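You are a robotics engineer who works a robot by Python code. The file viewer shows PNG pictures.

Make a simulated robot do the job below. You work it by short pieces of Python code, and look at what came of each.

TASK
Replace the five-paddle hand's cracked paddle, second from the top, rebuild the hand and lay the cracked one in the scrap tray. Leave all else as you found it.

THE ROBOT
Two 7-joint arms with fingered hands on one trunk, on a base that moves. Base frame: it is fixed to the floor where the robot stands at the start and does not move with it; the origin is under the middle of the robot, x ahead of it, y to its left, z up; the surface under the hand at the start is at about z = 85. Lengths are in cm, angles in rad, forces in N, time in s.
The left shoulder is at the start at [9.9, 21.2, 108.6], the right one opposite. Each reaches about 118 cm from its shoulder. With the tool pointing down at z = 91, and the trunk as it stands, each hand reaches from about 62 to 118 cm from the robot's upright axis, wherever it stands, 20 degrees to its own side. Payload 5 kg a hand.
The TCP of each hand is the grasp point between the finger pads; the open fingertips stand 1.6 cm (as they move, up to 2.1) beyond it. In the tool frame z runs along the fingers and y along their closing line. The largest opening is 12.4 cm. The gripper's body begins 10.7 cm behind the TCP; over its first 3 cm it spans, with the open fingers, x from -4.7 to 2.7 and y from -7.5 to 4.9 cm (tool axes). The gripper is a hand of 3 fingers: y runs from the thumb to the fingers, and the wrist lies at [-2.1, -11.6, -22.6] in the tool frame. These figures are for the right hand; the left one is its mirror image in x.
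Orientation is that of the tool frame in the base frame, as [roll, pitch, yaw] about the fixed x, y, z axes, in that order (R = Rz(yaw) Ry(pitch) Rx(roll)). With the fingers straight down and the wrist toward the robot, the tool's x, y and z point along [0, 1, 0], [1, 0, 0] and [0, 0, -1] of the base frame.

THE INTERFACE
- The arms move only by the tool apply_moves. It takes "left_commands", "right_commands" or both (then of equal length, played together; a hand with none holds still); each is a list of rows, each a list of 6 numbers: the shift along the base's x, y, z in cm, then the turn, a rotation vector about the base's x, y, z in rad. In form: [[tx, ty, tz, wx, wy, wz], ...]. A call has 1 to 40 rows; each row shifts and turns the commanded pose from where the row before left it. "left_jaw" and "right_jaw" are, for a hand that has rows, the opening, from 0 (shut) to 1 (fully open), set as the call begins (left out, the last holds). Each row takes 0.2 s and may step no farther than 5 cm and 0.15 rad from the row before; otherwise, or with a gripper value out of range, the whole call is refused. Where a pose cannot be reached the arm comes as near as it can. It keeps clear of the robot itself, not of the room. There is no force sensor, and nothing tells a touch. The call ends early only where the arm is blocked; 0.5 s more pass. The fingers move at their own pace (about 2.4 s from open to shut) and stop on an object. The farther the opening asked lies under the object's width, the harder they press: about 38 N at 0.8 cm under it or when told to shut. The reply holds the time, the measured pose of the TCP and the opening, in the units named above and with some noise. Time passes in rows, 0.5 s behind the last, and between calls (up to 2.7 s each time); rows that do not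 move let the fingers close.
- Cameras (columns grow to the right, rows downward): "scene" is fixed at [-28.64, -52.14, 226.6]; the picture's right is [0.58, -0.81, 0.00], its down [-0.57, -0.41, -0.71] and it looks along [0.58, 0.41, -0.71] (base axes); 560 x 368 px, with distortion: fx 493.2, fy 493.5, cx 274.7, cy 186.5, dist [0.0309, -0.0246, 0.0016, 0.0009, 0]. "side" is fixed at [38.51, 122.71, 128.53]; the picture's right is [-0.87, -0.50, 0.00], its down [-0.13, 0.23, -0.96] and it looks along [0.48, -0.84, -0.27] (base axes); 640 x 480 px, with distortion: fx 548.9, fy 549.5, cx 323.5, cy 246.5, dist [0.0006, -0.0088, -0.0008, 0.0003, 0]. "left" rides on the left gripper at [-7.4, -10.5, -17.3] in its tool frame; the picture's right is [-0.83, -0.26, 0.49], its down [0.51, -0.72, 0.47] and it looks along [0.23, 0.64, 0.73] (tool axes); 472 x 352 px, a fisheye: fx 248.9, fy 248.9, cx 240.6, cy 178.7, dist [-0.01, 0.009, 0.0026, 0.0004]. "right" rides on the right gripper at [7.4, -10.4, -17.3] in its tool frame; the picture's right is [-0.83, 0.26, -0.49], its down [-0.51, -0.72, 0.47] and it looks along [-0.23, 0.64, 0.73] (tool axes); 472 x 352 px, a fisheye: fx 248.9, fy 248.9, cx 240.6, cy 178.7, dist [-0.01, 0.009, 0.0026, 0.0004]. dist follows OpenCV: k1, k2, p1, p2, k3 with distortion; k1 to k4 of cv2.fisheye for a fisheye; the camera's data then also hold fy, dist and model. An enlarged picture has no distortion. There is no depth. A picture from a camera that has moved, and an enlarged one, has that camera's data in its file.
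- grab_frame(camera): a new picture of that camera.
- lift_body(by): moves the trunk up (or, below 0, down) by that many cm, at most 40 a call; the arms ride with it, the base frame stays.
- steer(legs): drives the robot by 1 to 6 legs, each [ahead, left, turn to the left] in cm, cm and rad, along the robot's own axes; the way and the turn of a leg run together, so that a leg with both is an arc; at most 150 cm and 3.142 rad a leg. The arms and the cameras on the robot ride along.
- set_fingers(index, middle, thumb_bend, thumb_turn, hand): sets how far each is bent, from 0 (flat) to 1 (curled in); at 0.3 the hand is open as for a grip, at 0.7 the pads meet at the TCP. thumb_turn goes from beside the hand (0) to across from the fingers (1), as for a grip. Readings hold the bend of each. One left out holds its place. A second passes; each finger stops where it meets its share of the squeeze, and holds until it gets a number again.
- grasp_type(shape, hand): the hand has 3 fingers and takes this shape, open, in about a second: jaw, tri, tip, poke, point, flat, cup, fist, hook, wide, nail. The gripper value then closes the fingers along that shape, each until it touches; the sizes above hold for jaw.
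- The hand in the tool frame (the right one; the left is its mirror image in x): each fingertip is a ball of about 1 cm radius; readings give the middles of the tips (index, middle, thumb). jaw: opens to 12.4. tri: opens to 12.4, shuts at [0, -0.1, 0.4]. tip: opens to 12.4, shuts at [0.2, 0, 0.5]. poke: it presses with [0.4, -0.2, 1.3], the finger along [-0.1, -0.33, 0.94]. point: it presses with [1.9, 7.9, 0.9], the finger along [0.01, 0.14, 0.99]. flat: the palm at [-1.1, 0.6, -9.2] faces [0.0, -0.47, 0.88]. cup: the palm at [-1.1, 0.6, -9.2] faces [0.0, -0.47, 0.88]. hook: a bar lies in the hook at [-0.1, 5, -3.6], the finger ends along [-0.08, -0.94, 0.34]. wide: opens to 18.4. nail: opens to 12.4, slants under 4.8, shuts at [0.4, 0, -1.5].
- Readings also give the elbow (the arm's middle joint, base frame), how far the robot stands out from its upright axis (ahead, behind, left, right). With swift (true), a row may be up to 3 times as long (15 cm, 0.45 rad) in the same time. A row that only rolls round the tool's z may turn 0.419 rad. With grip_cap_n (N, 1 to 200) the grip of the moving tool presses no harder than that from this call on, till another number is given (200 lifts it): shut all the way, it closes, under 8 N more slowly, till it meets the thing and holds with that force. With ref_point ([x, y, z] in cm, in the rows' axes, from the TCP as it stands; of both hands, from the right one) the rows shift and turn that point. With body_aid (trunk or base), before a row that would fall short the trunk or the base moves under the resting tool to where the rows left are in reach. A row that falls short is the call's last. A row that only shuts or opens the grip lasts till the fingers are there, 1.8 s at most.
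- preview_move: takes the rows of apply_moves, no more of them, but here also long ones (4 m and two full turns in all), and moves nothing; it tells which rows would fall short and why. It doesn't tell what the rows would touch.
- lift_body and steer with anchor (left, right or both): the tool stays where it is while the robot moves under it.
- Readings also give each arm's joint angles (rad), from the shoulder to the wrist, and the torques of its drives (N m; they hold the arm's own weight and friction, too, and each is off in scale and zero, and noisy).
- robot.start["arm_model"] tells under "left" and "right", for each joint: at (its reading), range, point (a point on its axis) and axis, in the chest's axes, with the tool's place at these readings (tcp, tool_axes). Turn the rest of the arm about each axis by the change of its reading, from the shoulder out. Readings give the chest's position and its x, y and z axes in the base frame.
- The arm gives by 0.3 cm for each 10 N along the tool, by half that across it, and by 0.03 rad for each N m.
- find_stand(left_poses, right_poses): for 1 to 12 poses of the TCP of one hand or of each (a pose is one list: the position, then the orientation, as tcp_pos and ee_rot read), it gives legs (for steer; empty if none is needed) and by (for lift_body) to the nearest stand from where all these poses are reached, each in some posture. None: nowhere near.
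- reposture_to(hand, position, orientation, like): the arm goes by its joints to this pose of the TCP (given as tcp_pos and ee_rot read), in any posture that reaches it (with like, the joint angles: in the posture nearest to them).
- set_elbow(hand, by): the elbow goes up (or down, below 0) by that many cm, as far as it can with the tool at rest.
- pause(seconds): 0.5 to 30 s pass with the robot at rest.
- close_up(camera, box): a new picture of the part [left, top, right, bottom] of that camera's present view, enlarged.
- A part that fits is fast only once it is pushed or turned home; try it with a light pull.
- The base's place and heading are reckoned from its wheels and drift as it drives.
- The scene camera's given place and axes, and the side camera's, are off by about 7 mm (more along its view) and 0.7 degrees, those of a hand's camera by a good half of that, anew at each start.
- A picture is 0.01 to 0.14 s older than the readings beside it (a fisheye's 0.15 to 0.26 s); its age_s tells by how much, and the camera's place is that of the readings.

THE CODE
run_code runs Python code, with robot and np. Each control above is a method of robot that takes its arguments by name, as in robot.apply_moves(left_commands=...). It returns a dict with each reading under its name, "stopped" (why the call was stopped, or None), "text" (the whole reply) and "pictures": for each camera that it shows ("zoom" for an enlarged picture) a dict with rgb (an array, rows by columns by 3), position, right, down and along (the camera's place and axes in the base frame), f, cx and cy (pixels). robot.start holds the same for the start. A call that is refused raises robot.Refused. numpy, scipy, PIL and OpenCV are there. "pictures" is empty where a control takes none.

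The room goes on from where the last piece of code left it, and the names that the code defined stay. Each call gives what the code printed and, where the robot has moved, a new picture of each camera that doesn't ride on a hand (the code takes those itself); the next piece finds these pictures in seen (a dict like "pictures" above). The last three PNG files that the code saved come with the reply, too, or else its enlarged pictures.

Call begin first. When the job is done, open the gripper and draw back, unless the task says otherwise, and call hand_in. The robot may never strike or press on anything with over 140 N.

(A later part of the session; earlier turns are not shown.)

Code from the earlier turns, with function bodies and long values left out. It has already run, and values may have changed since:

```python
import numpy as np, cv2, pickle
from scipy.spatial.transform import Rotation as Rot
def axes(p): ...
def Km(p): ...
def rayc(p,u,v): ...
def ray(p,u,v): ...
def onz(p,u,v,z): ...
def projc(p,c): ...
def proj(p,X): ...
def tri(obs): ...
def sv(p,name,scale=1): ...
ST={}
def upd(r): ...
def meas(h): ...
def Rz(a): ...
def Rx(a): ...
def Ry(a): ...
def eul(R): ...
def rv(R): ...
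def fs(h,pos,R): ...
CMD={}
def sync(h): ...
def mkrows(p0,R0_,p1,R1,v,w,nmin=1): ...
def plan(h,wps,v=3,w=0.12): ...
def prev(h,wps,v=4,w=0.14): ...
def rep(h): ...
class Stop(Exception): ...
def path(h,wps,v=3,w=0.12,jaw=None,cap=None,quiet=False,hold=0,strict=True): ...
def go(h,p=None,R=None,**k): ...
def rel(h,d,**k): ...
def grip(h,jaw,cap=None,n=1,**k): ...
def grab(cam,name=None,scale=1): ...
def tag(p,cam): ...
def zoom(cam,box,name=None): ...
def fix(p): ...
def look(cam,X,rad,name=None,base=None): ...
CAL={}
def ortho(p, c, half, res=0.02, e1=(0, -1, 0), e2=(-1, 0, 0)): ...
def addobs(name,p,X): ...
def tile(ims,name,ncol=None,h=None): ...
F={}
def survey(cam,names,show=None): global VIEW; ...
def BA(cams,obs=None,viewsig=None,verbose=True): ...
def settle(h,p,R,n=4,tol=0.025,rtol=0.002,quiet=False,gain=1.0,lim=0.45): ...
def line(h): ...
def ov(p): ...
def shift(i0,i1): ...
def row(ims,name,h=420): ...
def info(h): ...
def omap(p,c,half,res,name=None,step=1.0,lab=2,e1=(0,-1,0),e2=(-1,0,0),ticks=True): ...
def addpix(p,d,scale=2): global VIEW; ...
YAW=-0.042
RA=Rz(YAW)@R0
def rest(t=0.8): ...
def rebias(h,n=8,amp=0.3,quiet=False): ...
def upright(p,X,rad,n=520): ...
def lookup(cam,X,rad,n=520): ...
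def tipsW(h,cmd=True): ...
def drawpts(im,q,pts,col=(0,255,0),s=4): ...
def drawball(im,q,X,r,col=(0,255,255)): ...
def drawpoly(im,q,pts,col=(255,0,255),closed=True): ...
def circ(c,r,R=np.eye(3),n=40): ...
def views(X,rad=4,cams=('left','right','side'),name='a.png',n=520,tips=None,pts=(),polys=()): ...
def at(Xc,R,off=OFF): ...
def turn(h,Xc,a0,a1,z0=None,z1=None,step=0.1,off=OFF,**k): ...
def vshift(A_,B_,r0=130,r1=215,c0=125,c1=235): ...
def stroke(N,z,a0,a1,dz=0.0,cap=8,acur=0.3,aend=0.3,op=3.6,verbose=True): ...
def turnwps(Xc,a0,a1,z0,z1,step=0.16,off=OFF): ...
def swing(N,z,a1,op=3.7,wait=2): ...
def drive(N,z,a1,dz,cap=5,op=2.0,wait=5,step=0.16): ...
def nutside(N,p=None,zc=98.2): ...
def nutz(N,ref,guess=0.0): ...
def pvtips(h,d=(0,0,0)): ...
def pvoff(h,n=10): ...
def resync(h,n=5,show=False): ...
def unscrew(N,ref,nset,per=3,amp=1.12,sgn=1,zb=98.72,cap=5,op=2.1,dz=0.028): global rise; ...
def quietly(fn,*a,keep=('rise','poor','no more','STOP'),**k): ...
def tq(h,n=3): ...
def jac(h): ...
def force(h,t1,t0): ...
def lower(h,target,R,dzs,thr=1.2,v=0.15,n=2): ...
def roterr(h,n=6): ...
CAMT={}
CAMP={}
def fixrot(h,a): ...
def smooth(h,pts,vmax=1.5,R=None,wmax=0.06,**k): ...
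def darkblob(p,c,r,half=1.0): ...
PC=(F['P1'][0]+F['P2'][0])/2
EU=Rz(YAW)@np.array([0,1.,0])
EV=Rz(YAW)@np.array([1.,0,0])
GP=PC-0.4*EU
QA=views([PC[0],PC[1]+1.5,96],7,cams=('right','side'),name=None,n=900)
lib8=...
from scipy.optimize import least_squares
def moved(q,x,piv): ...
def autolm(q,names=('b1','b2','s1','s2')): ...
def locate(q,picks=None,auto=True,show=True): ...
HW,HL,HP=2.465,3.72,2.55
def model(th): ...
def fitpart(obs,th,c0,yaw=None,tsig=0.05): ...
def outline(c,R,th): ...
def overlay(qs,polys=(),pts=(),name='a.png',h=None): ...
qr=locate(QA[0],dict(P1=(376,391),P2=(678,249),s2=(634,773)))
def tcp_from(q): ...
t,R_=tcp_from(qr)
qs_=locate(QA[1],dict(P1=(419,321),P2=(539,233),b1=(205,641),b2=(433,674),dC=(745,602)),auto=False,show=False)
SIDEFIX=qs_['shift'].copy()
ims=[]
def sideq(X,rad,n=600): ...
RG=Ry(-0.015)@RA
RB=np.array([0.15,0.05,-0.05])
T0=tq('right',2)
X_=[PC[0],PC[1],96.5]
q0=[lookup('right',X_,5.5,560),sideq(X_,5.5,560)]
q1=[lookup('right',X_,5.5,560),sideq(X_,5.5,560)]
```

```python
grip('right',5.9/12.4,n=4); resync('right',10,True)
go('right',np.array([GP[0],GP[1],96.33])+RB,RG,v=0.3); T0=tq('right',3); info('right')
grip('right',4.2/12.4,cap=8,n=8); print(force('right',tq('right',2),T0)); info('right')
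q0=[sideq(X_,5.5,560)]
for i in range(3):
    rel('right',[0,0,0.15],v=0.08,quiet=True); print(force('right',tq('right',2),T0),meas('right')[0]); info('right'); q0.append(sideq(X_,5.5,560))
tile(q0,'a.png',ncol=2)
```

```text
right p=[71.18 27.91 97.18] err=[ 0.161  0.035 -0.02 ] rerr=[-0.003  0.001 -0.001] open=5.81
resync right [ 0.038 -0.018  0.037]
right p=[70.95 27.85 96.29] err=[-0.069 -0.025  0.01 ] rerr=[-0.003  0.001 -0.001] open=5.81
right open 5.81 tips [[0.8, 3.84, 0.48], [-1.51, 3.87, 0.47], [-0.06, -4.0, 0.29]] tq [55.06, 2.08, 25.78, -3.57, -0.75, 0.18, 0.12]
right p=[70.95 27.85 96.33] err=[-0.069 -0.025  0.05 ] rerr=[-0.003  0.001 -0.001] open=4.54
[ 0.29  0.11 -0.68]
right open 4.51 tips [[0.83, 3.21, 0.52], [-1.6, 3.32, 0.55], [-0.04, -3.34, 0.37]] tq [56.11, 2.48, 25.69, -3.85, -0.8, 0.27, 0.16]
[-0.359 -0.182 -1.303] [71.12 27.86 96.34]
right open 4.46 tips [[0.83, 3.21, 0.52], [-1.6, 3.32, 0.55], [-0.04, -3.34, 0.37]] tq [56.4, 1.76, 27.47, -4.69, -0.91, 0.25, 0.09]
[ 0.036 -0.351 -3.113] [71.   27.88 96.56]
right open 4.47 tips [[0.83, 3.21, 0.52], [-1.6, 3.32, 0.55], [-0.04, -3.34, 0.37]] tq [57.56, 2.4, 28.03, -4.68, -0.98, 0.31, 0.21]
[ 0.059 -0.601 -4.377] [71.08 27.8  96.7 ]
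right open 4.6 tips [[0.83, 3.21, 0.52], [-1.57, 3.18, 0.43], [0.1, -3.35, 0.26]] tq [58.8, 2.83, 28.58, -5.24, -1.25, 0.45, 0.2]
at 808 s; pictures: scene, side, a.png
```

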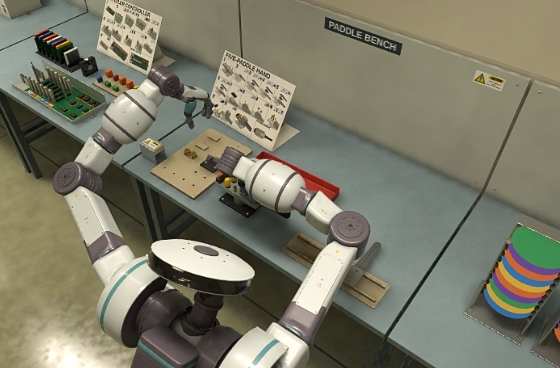

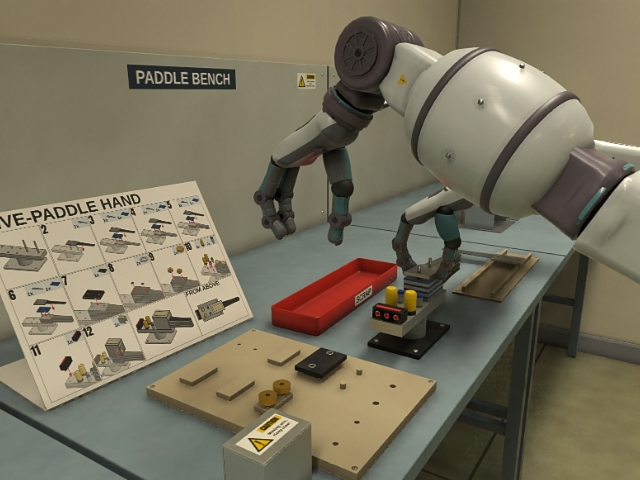

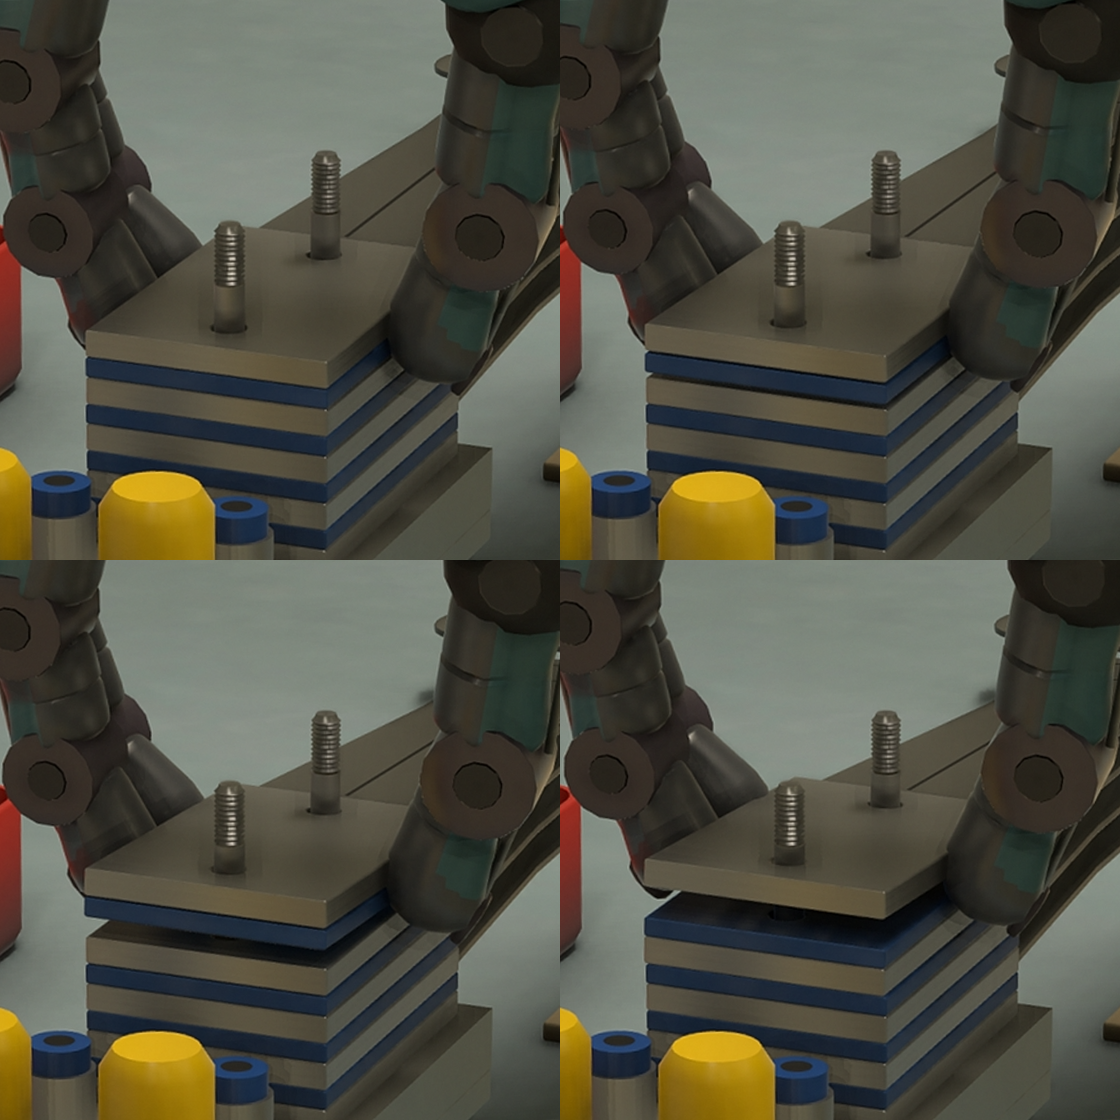

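```python
go('right',np.array([GP[0],GP[1],96.33])+RB,RG,v=0.1); grip('right',5.9/12.4,n=5); rest(0.5); resync('right',10,True)
a=sideq(X_,5.5,560)
GP=PC-1.65*EU
go('right',np.array([GP[0],GP[1],96.40])+RB,RG,v=0.4); T0=tq('right',3); info('right')
grip('right',4.2/12.4,cap=7,n=8); print(force('right',tq('right',2),T0)); info('right')
q0=[a,sideq(X_,5.5,560),lookup('right',X_,5.5,560)]
for i in range(3):
    rel('right',[0,0,0.17],v=0.08,quiet=True); print(force('right',tq('right',2),T0),meas('right')[0]); info('right'); q0.append(sideq(X_,5.5,560))
tile(q0,'a.png',ncol=3)
```

```text
right p=[70.94 27.83 96.43] err=[-0.079 -0.045  0.15 ] rerr=[-0.002  0.001  0.   ] open=4.60
right p=[70.95 27.82 96.38] err=[-0.069 -0.055  0.1  ] rerr=[ 0.    -0.001 -0.001] open=5.84
resync right [-0.05  -0.039  0.062]
right p=[71.13 26.66 96.3 ] err=[ 0.163  0.034 -0.05 ] rerr=[ 0.    -0.001 -0.001] open=5.84
right open 5.84 tips [[0.92, 3.95, 0.52], [-1.64, 3.93, 0.41], [0.02, -4.01, 0.42]] tq [56.54, 1.93, 25.52, -4.03, -0.89, 0.31, 0.14]
right p=[71.1  26.68 96.3 ] err=[ 0.133  0.054 -0.05 ] rerr=[ 0.    -0.003 -0.001] open=4.43
[-1.151  0.511  0.344]
right open 4.43 tips [[0.92, 3.06, 0.5], [-1.61, 3.26, 0.42], [0.06, -3.22, 0.3]] tq [55.66, 3.3, 25.38, -4.14, -0.98, 0.11, 0.11]
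[-0.007  0.862 -1.841] [70.85 26.61 96.41]
right open 4.41 tips [[0.92, 3.06, 0.5], [-1.61, 3.26, 0.42], [0.06, -3.22, 0.3]] tq [57.57, 2.54, 26.28, -5.32, -0.92, 0.15, -0.08]
[-0.195 -0.101 -1.121] [71.03 26.64 96.76]
right open 4.09 tips [[0.97, 3.02, 0.5], [-1.58, 3.13, 0.53], [0.03, -3.2, 0.27]] tq [57.61, 2.13, 26.78, -4.74, -0.87, 0.26, 0.14]
[-0.524  0.712 -0.04 ] [71.23 26.59 96.82]
right open 4.01 tips [[0.79, 3.16, 0.47], [-1.58, 3.13, 0.53], [0.06, -3.29, 0.48]] tq [57.0, 1.98, 25.67, -5.52, -0.81, 0.08, 0.19]
at 824 s; pictures: scene, side, a.png
```

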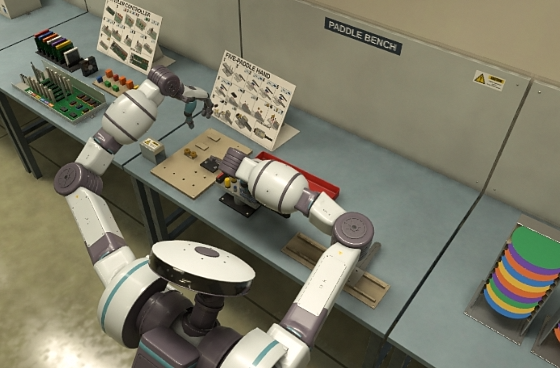

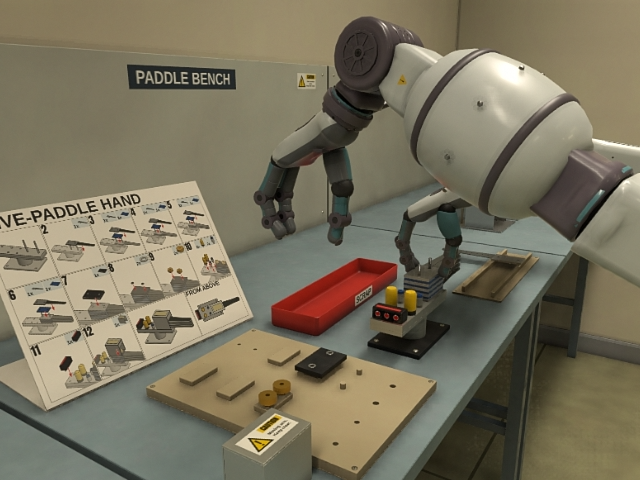

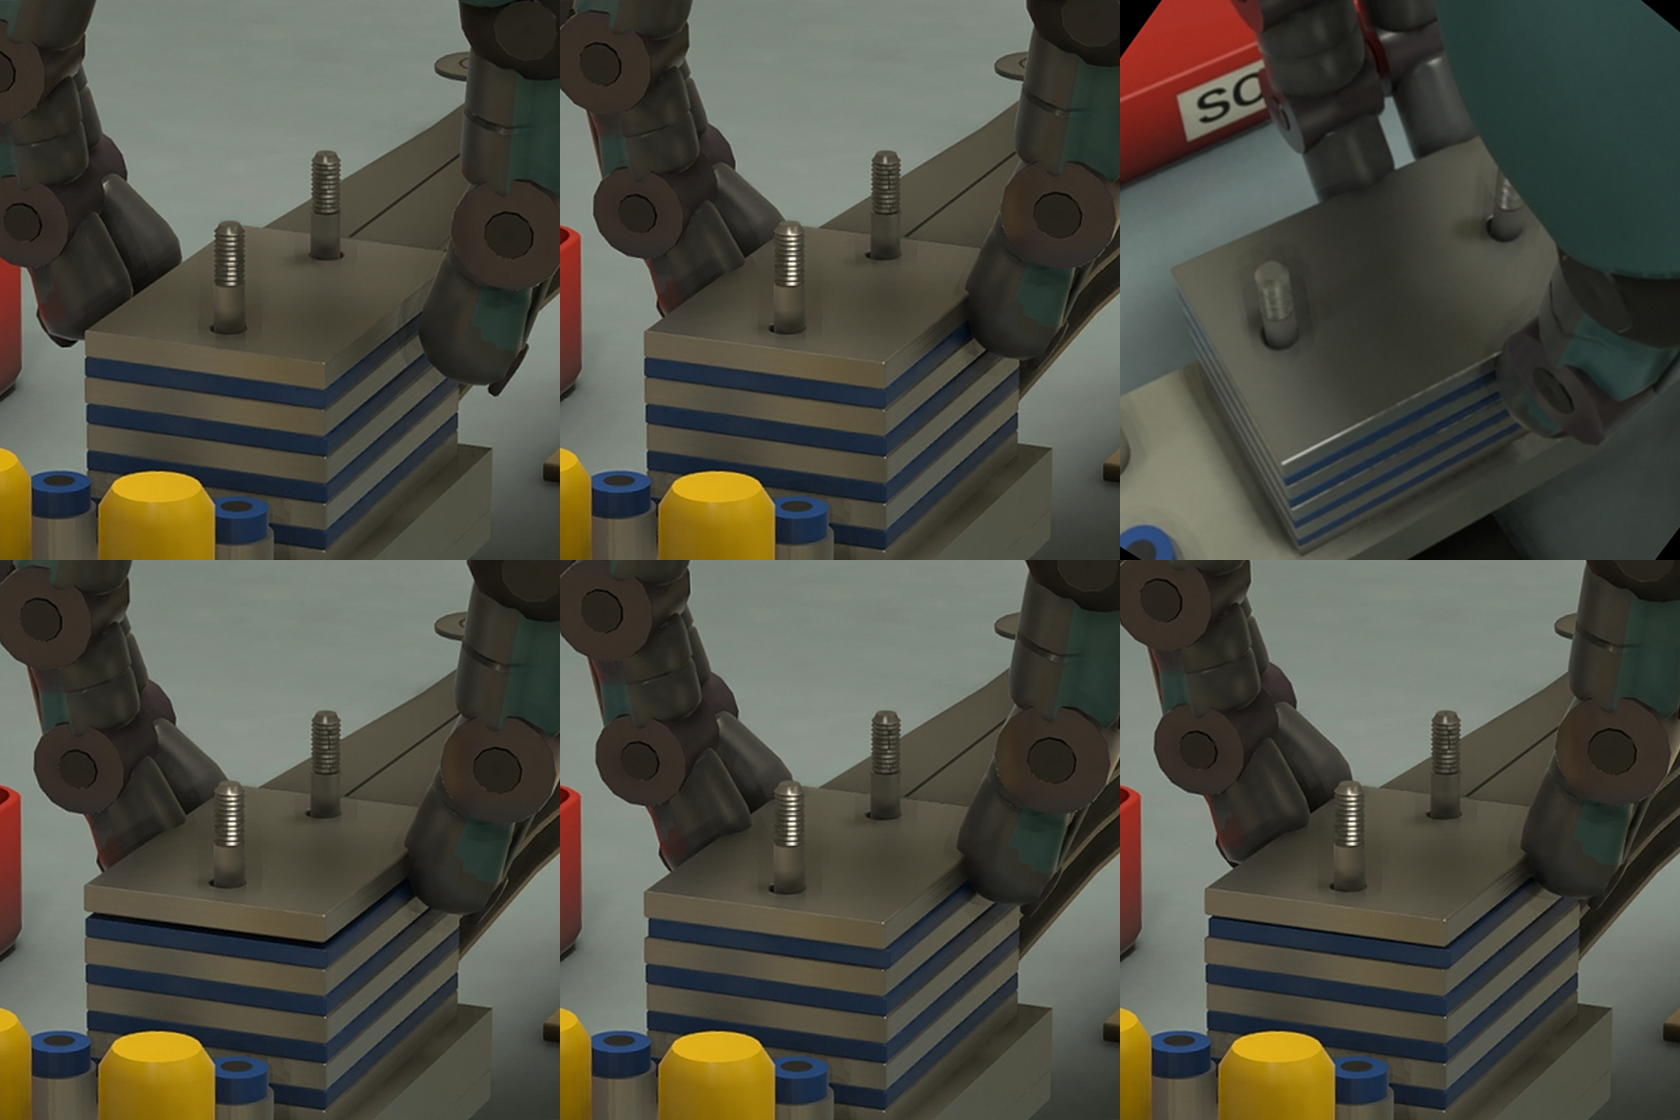

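```python
grip('right',5.9/12.4,n=5); rest(0.5); resync('right',10,True)
RB=np.array([0.08,0.05,-0.05])
go('right',np.array([GP[0],GP[1],96.38])+RB,RG,v=0.3); T0=tq('right',3); info('right')
grip('right',0,cap=12,n=8); print(force('right',tq('right',2),T0)); info('right')
q0=[sideq(X_,5.5,560),lookup('right',X_,5.5,560)]
for i in range(4):
    rel('right',[0,0,0.2],v=0.1,quiet=True); print(force('right',tq('right',2),T0),meas('right')[0]); info('right'); q0.append(sideq(X_,5.5,560))
tile(q0,'a.png',ncol=3)
```

```text
right p=[71.21 26.58 96.84] err=[ 0.243 -0.046 -0.02 ] rerr=[ 0.    -0.001 -0.001] open=5.76
resync right [0.02  0.008 0.027]
right p=[70.96 26.68 96.45] err=[0.063 0.054 0.12 ] rerr=[ 0.    -0.001 -0.001] open=5.76
right open 5.76 tips [[0.78, 3.93, 0.49], [-1.55, 3.91, 0.53], [-0.03, -4.13, 0.44]] tq [55.72, 2.97, 24.82, -3.79, -0.88, 0.23, -0.01]
right p=[71.02 26.77 96.21] err=[ 0.123  0.144 -0.12 ] rerr=[ 0.    -0.003 -0.001] open=4.19
[1.307 0.153 0.076]
right open 4.19 tips [[0.95, 3.01, 0.43], [-1.42, 3.01, 0.5], [0.0, -3.19, 0.24]] tq [55.14, 0.56, 25.83, -2.75, -0.58, 0.14, -0.03]
[-0.037 -0.603 -0.582] [71.   26.57 96.32]
right open 4.21 tips [[0.95, 3.01, 0.43], [-1.42, 3.01, 0.5], [0.0, -3.19, 0.24]] tq [57.27, 2.14, 26.17, -4.47, -0.63, 0.27, 0.15]
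[ 2.548 -0.351 -2.482] [71.03 26.62 96.56]
right open 4.11 tips [[0.95, 3.01, 0.43], [-1.42, 3.01, 0.5], [0.1, -3.17, 0.27]] tq [58.18, 1.99, 27.13, -2.47, -0.49, 0.28, 0.05]
[ 1.422 -1.438 -2.987] [70.97 26.63 96.77]
right open 4.05 tips [[0.95, 3.01, 0.43], [-1.55, 2.98, 0.47], [0.1, -3.17, 0.27]] tq [58.69, 0.0, 27.87, -4.56, -0.73, 0.44, 0.22]
[ 2.422  0.226 -3.342] [71.1  26.54 97.07]
right open 4.03 tips [[0.95, 3.01, 0.43], [-1.55, 2.98, 0.47], [-0.03, -3.22, 0.39]] tq [58.34, 1.82, 27.66, -3.31, -0.6, 0.1, 0.09]
at 840 s; pictures: scene, side, a.png
```

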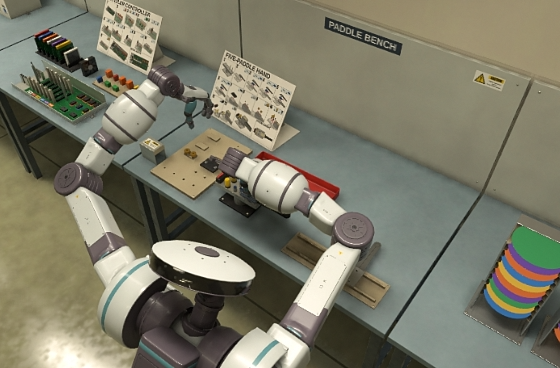

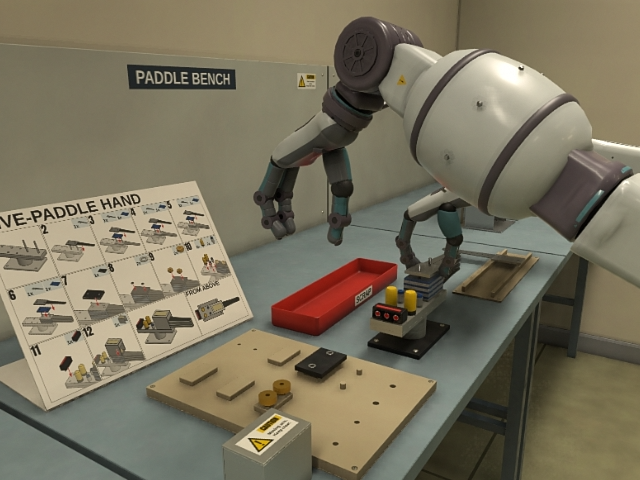

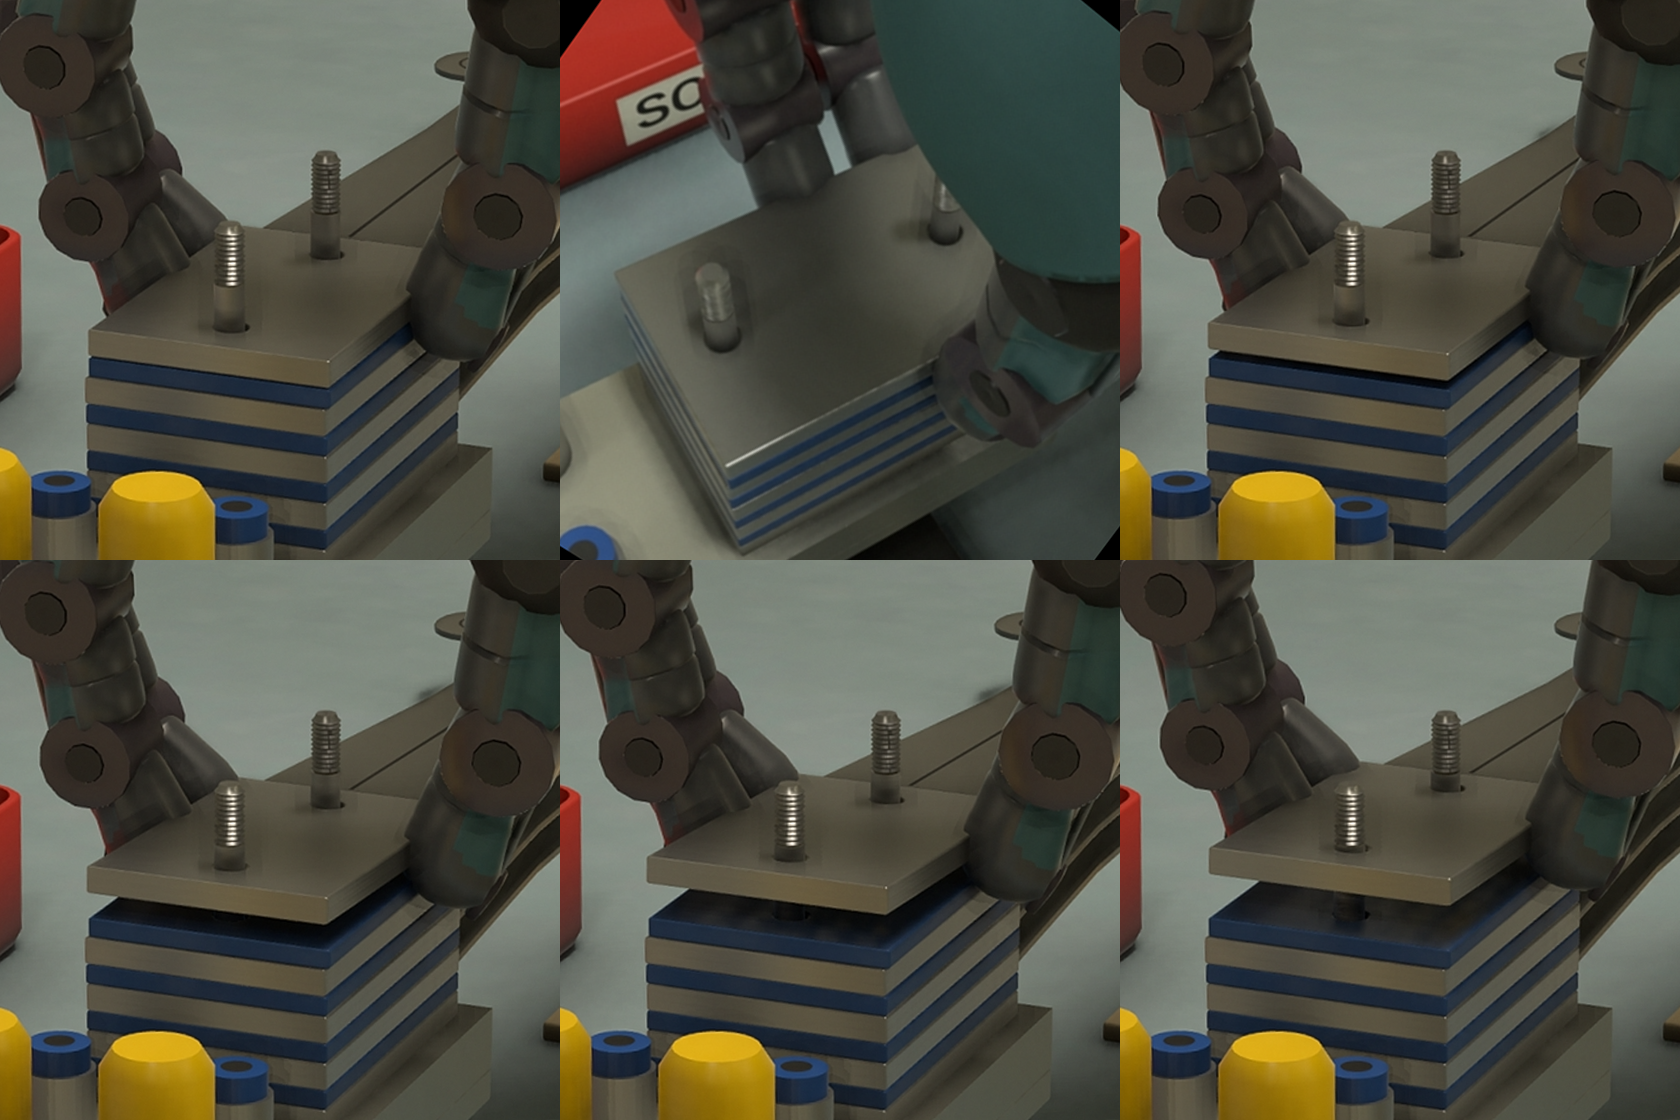

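```python
rel('right',[0.07,0,0.7],v=0.1); print(force('right',tq('right',2),T0)); info('right')
Xb=[70.5,22,96.5]
a=[sideq(Xb,7,700),lookup('right',[PC[0],PC[1]+1,97],6,700)]
rest(12); info('right')
b=[sideq(Xb,7,700),lookup('right',[PC[0],PC[1]+1,97],6,700)]
tile(a+b,'a.png',ncol=2)
```

```text
right p=[70.97 26.62 97.71] err=[ 0.003 -0.006 -0.12 ] rerr=[-0.001  0.001 -0.002] open=4.00
[-0.847 -0.406 -0.578]
right open 4.0 tips [[0.93, 2.93, 0.42], [-1.55, 2.98, 0.47], [-0.03, -3.22, 0.39]] tq [56.17, 2.4, 25.82, -5.33, -0.9, 0.11, 0.19]
right open 4.02 tips [[0.93, 2.93, 0.42], [-1.62, 2.87, 0.44], [-0.03, -3.22, 0.39]] tq [58.68, 2.23, 26.78, -5.13, -0.96, 0.36, 0.03]
at 855 s; pictures: scene, side, a.png
```

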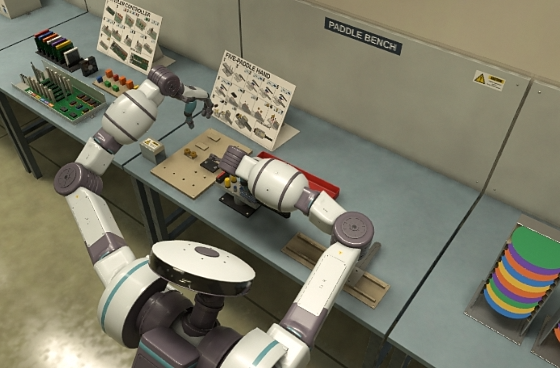

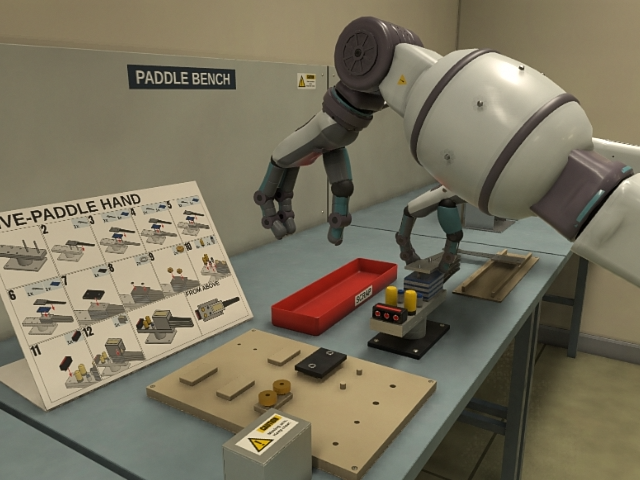

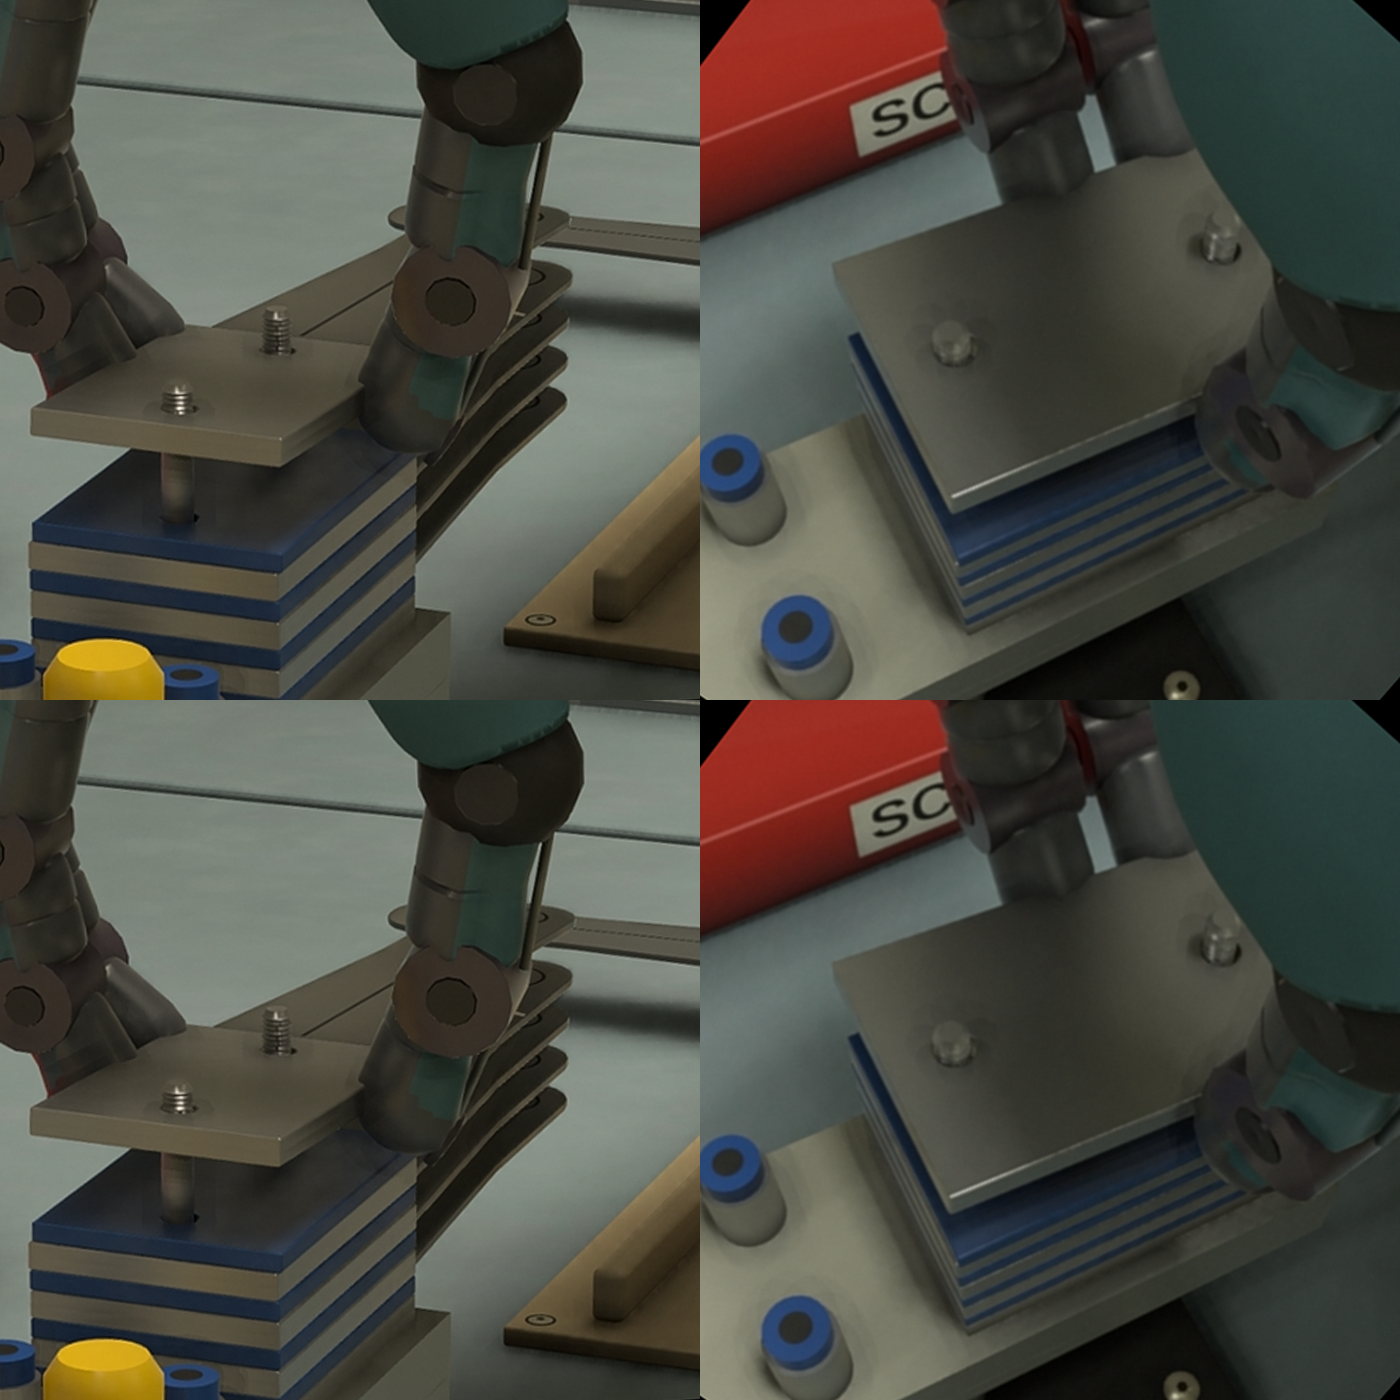

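```python
qr=locate(a[1]); cT,RT=fitpart([(qr,dict(A=(133,263),D=(251,501),H1=(256,347),H2=(521,248))),(a[0],dict(A=(31,407),D=(281,440),d=(281,467),a=(31,434),H1=(178,409),H2=(277,351)))],0.52,[PC[0],PC[1],97.6])
t,R_=tcp_from(qr); print('tcp by landmarks',t,'cmd',CMD['right'][0]); print('part in tool',R_.T@(cT-t))
rel('right',[0,0,1.6],v=0.1); rest(); info('right')
a=[sideq(Xb,7,700),lookup('right',[PC[0],PC[1]+1,98],6,700)]; row(a,'a.png',h=700)
```

```text
right camera shift [-0.214 -0.087  0.009] [-0.147 -0.397 -0.033] {'b1': [0.0, -0.01], 'b2': [0.0, 0.01]}
part centre [70.856 28.204 97.711] rot (mrad) [ 62.91  -19.038  -1.563] resid [0.03 0.05 0.03 0.01 0.02 0.01 0.02 0.01 0.03 0.01]
   H1 underside [70.975 30.779 97.354] from post tip [-0.015  0.008 -1.063]
   H2 underside [70.756 25.694 97.03 ] from post tip [-0.025  0.017 -1.379]
tcp by landmarks [70.981 26.634 97.7  ] cmd [70.967 26.626 97.83 ]
part in tool [ 1.564 -0.194 -0.012]
right p=[70.94 26.62 99.5 ] err=[-0.027 -0.006  0.07 ] rerr=[-0.001  0.001 -0.002] open=4.02
right open 4.02 tips [[0.93, 2.93, 0.42], [-1.62, 2.87, 0.44], [-0.03, -3.17, 0.4]] tq [56.89, 2.91, 27.04, -4.59, -1.13, 0.3, -0.05]
at 859 s; pictures: scene, side, a.png
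```

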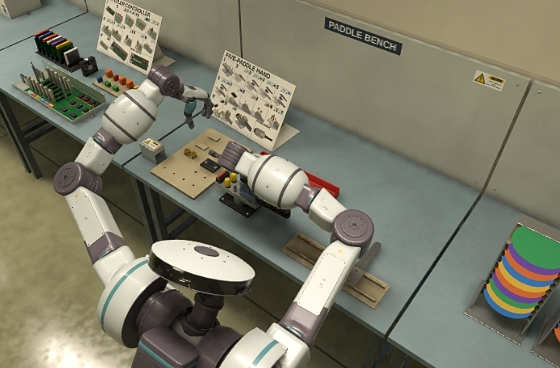

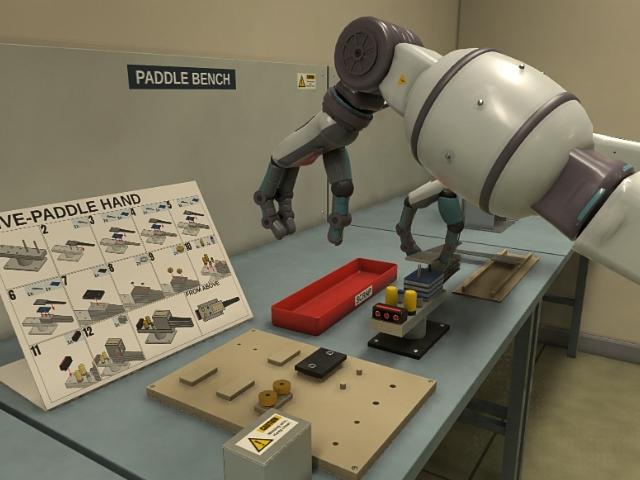

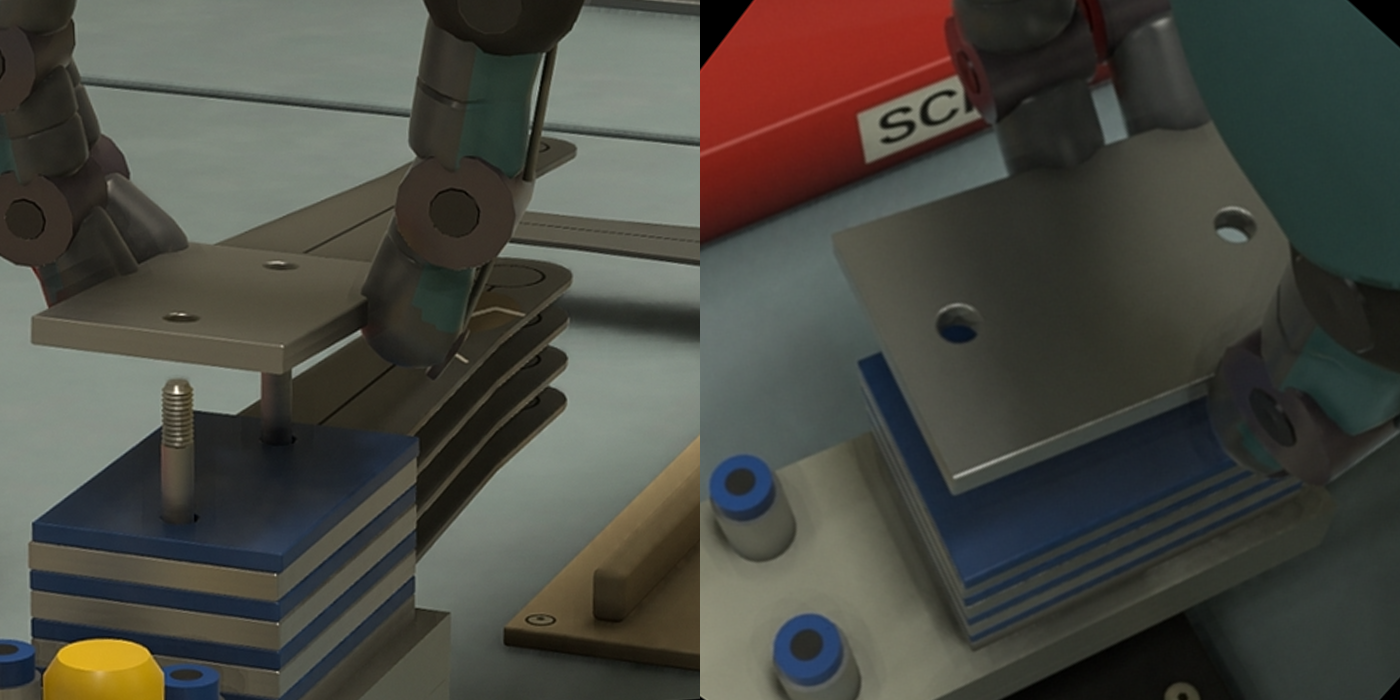

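```python
HOLD=(R_.T@(cT-t),R_.T@RT)   # part pose in the tool frame
def toolfor(c,Rp,hold=None):
    pt,Rt=hold or HOLD; R=Rp@Rt.T; return np.array(c,float)-R@pt,R
RRK=Rz(np.pi/2+YAW)
SC=(F['S1'][0]+F['S2'][0])/2
cK=SC+10*EU-1.35*EV; cK[2]=87.2
pK,RK=toolfor(cK,RRK@Rx(0.035)); print(pK,rv(RK@(Rz(np.pi/2)@RA).T))
print(prev('right',[([71,26.6,105],None),(pK+[0,0,17],RK),(pK,None)],v=20,w=1))
smooth('right',[[70.97,26.6,105]]); smooth('right',[pK+[0,0,15]],vmax=2.2,R=RK,wmax=0.1); resync('right',10,True)
smooth('right',[pK+[0,0,2.2]],vmax=1.5); rest(); info('right')
q=[lookup('right',cK+[0,0,1],7,640),lookup('side',cK+[2,0,1],9,640),lookup('scene',cK+[0,0,1],9,640)]
row(q,'a.png',h=620)
```

```text
[65.562 -8.739 87.231] [ 0.001 -0.027  0.   ]
every row is in reach
right fingertips at the last pose, as now bent (base frame): [[64.8, -5.8, 86.7], [67.3, -5.9, 86.8], [65.4, -11.9, 86.8]]
right p=[ 71.08  26.58 104.85] err=[ 0.11 -0.02 -0.15] rerr=[-0.001  0.001 -0.002] open=4.02
right p=[ 65.49  -8.7  102.17] err=[-0.072  0.039 -0.061] rerr=[-0.005 -0.005 -0.003] open=4.06
resync right [ 0.    -0.016 -0.051]
right p=[65.59 -8.74 89.46] err=[ 0.028 -0.001  0.029] rerr=[-0.005 -0.004 -0.003] open=4.06
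right open 4.06 tips [[0.93, 2.93, 0.42], [-1.62, 2.87, 0.44], [0.0, -3.26, 0.39]] tq [50.13, 2.89, 27.45, 1.45, 0.76, 1.14, 0.1]
at 870 s; pictures: scene, side, a.png
```

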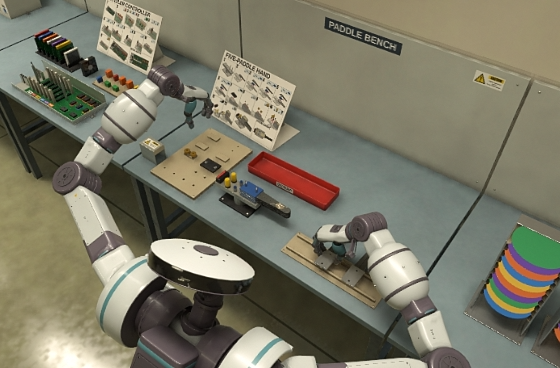

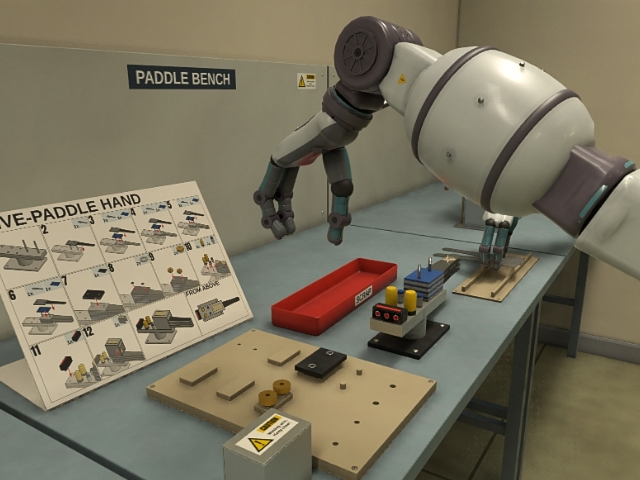

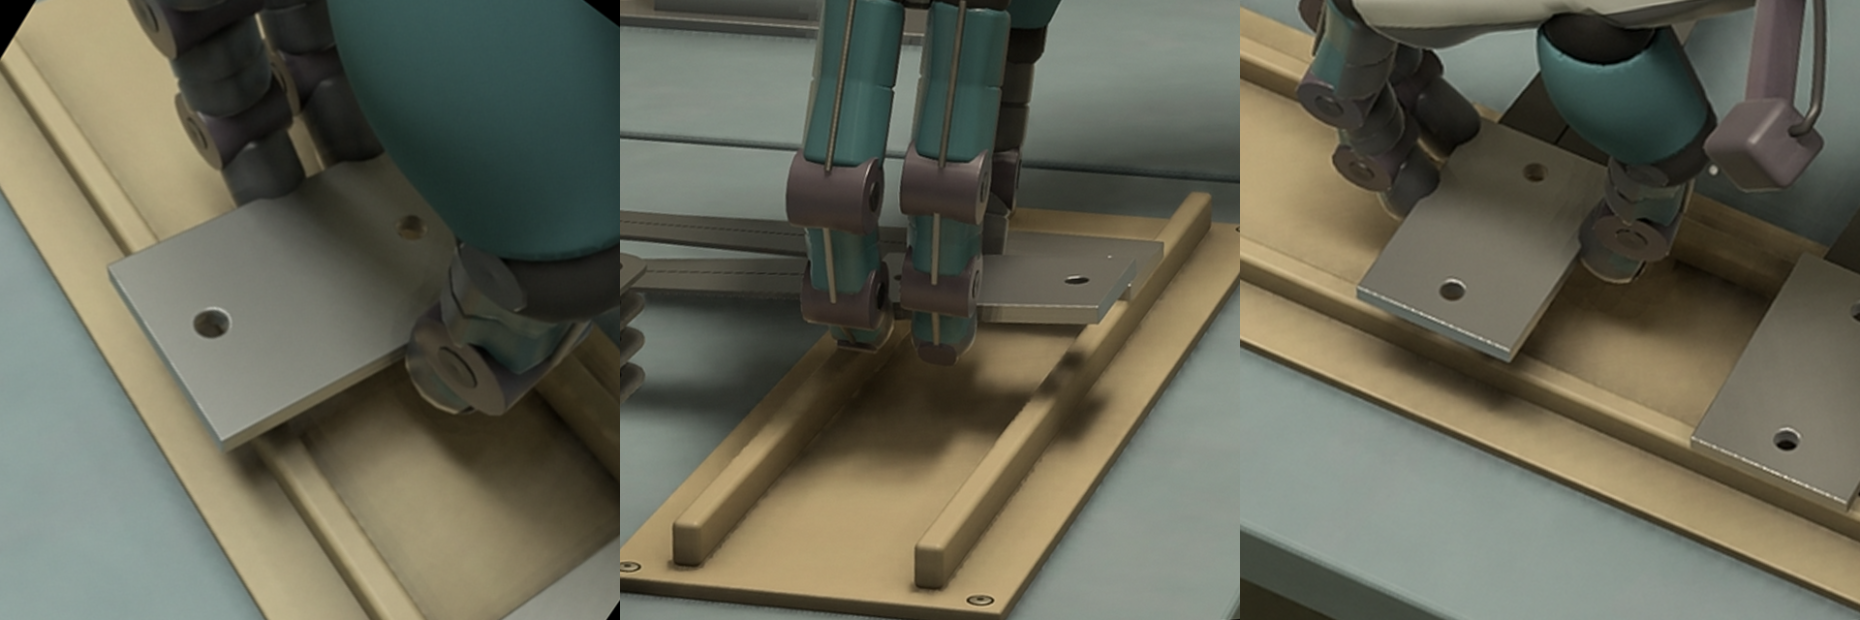

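```python
pK=pK+[-0.08,0,0]
go('right',pK+[0,0,1.0],RK,v=0.4)
print(lower('right',pK,RK,(0.7,0.5,0.35,0.2,0.08,-0.05,-0.18,-0.3,-0.42),thr=2.2))
q=[lookup('right',cK,6,620),lookup('side',cK+[2,0,0],8,620),lookup('scene',cK+[2,0,0],8,620)]
row(q,'a.png',h=620)
```

```text
right p=[65.45 -8.78 88.19] err=[-0.032 -0.041 -0.041] rerr=[-0.005 -0.004 -0.003] open=4.06
dz 0.7 F [ 0.582  0.422 -0.301] meas z 87.91
dz 0.5 F [ 0.491  0.494 -0.187] meas z 87.65
dz 0.35 F [ 0.2   -0.514  0.106] meas z 87.58
dz 0.2 F [ 0.098 -0.103  0.143] meas z 87.46
dz 0.08 F [ 0.358 -0.523 -0.268] meas z 87.35
dz -0.05 F [ 0.51  -0.411  2.373] meas z 87.26
-0.05
at 882 s; pictures: scene, side, a.png
```

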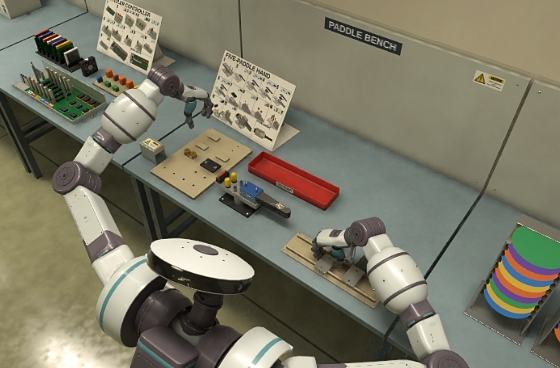

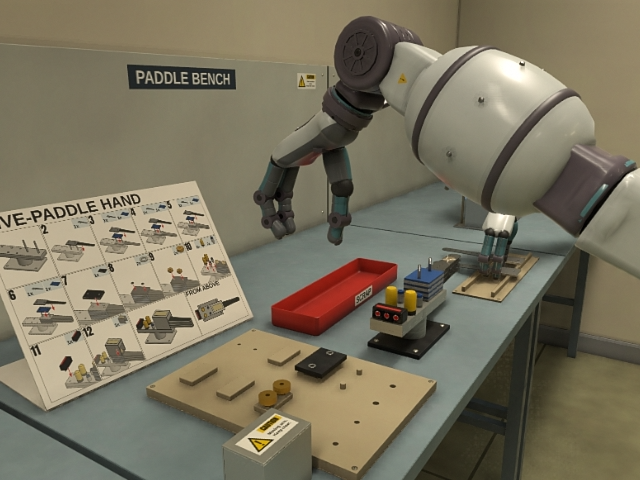

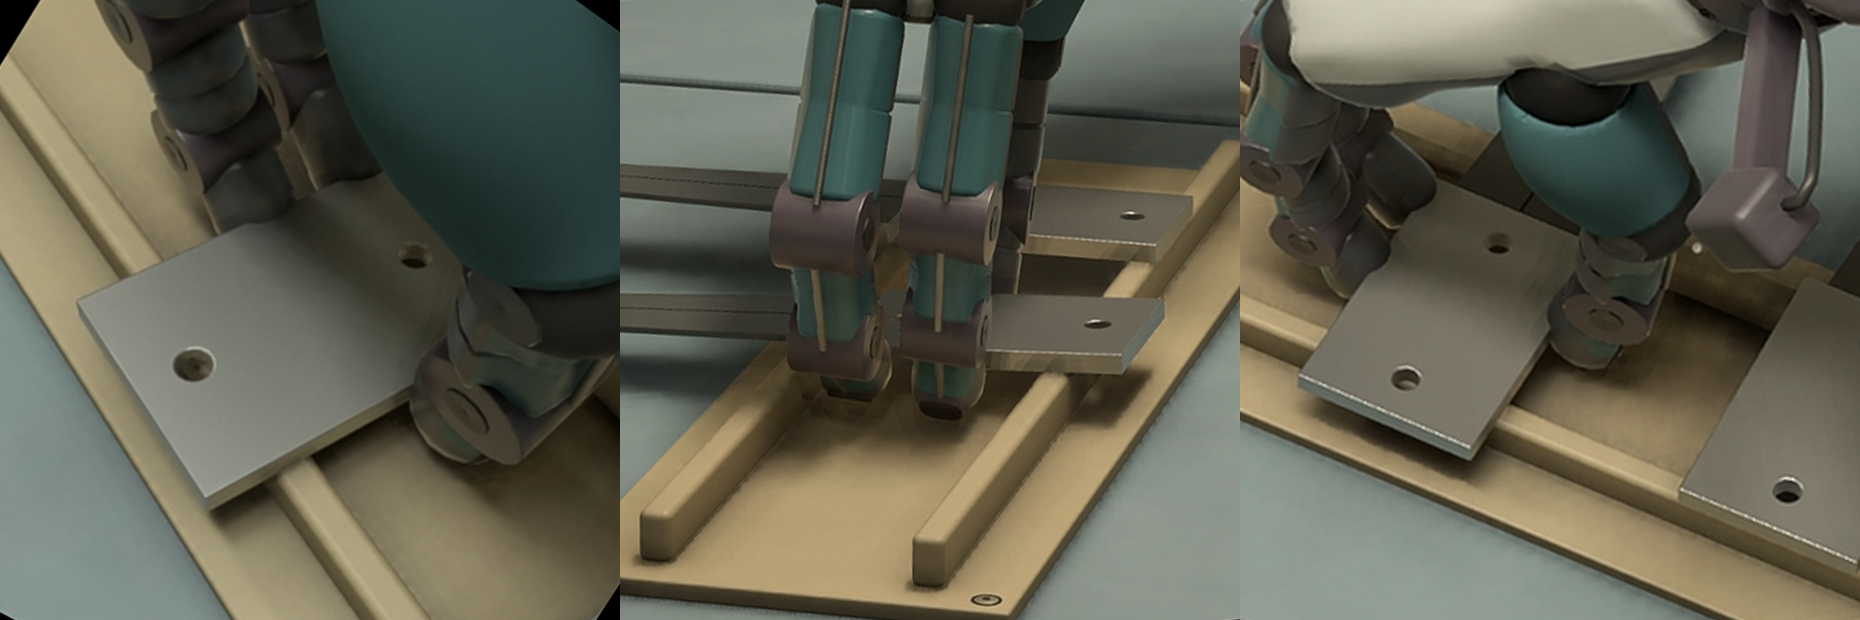

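```python
TOPK=CMD['right']
grip('right',5.9/12.4,n=6); rest(0.5)
rel('right',[0,0,3],v=0.5); rest(0.5)
q=[lookup('right',cK,6,620),lookup('side',cK+[4,0,0],8,620)]
rel('right',[0,0,10],v=2)
row(q,'a.png',h=620)
```

```text
right p=[65.53 -8.67 87.26] err=[0.048 0.069 0.079] rerr=[-0.005 -0.005 -0.003] open=5.86
right p=[65.39 -8.71 90.26] err=[-0.092  0.029  0.079] rerr=[-0.006 -0.006 -0.003] open=5.86
right p=[ 65.66  -8.78 100.19] err=[ 0.178 -0.041  0.009] rerr=[-0.007 -0.005 -0.005] open=5.86
at 888 s; pictures: scene, side, a.png
```

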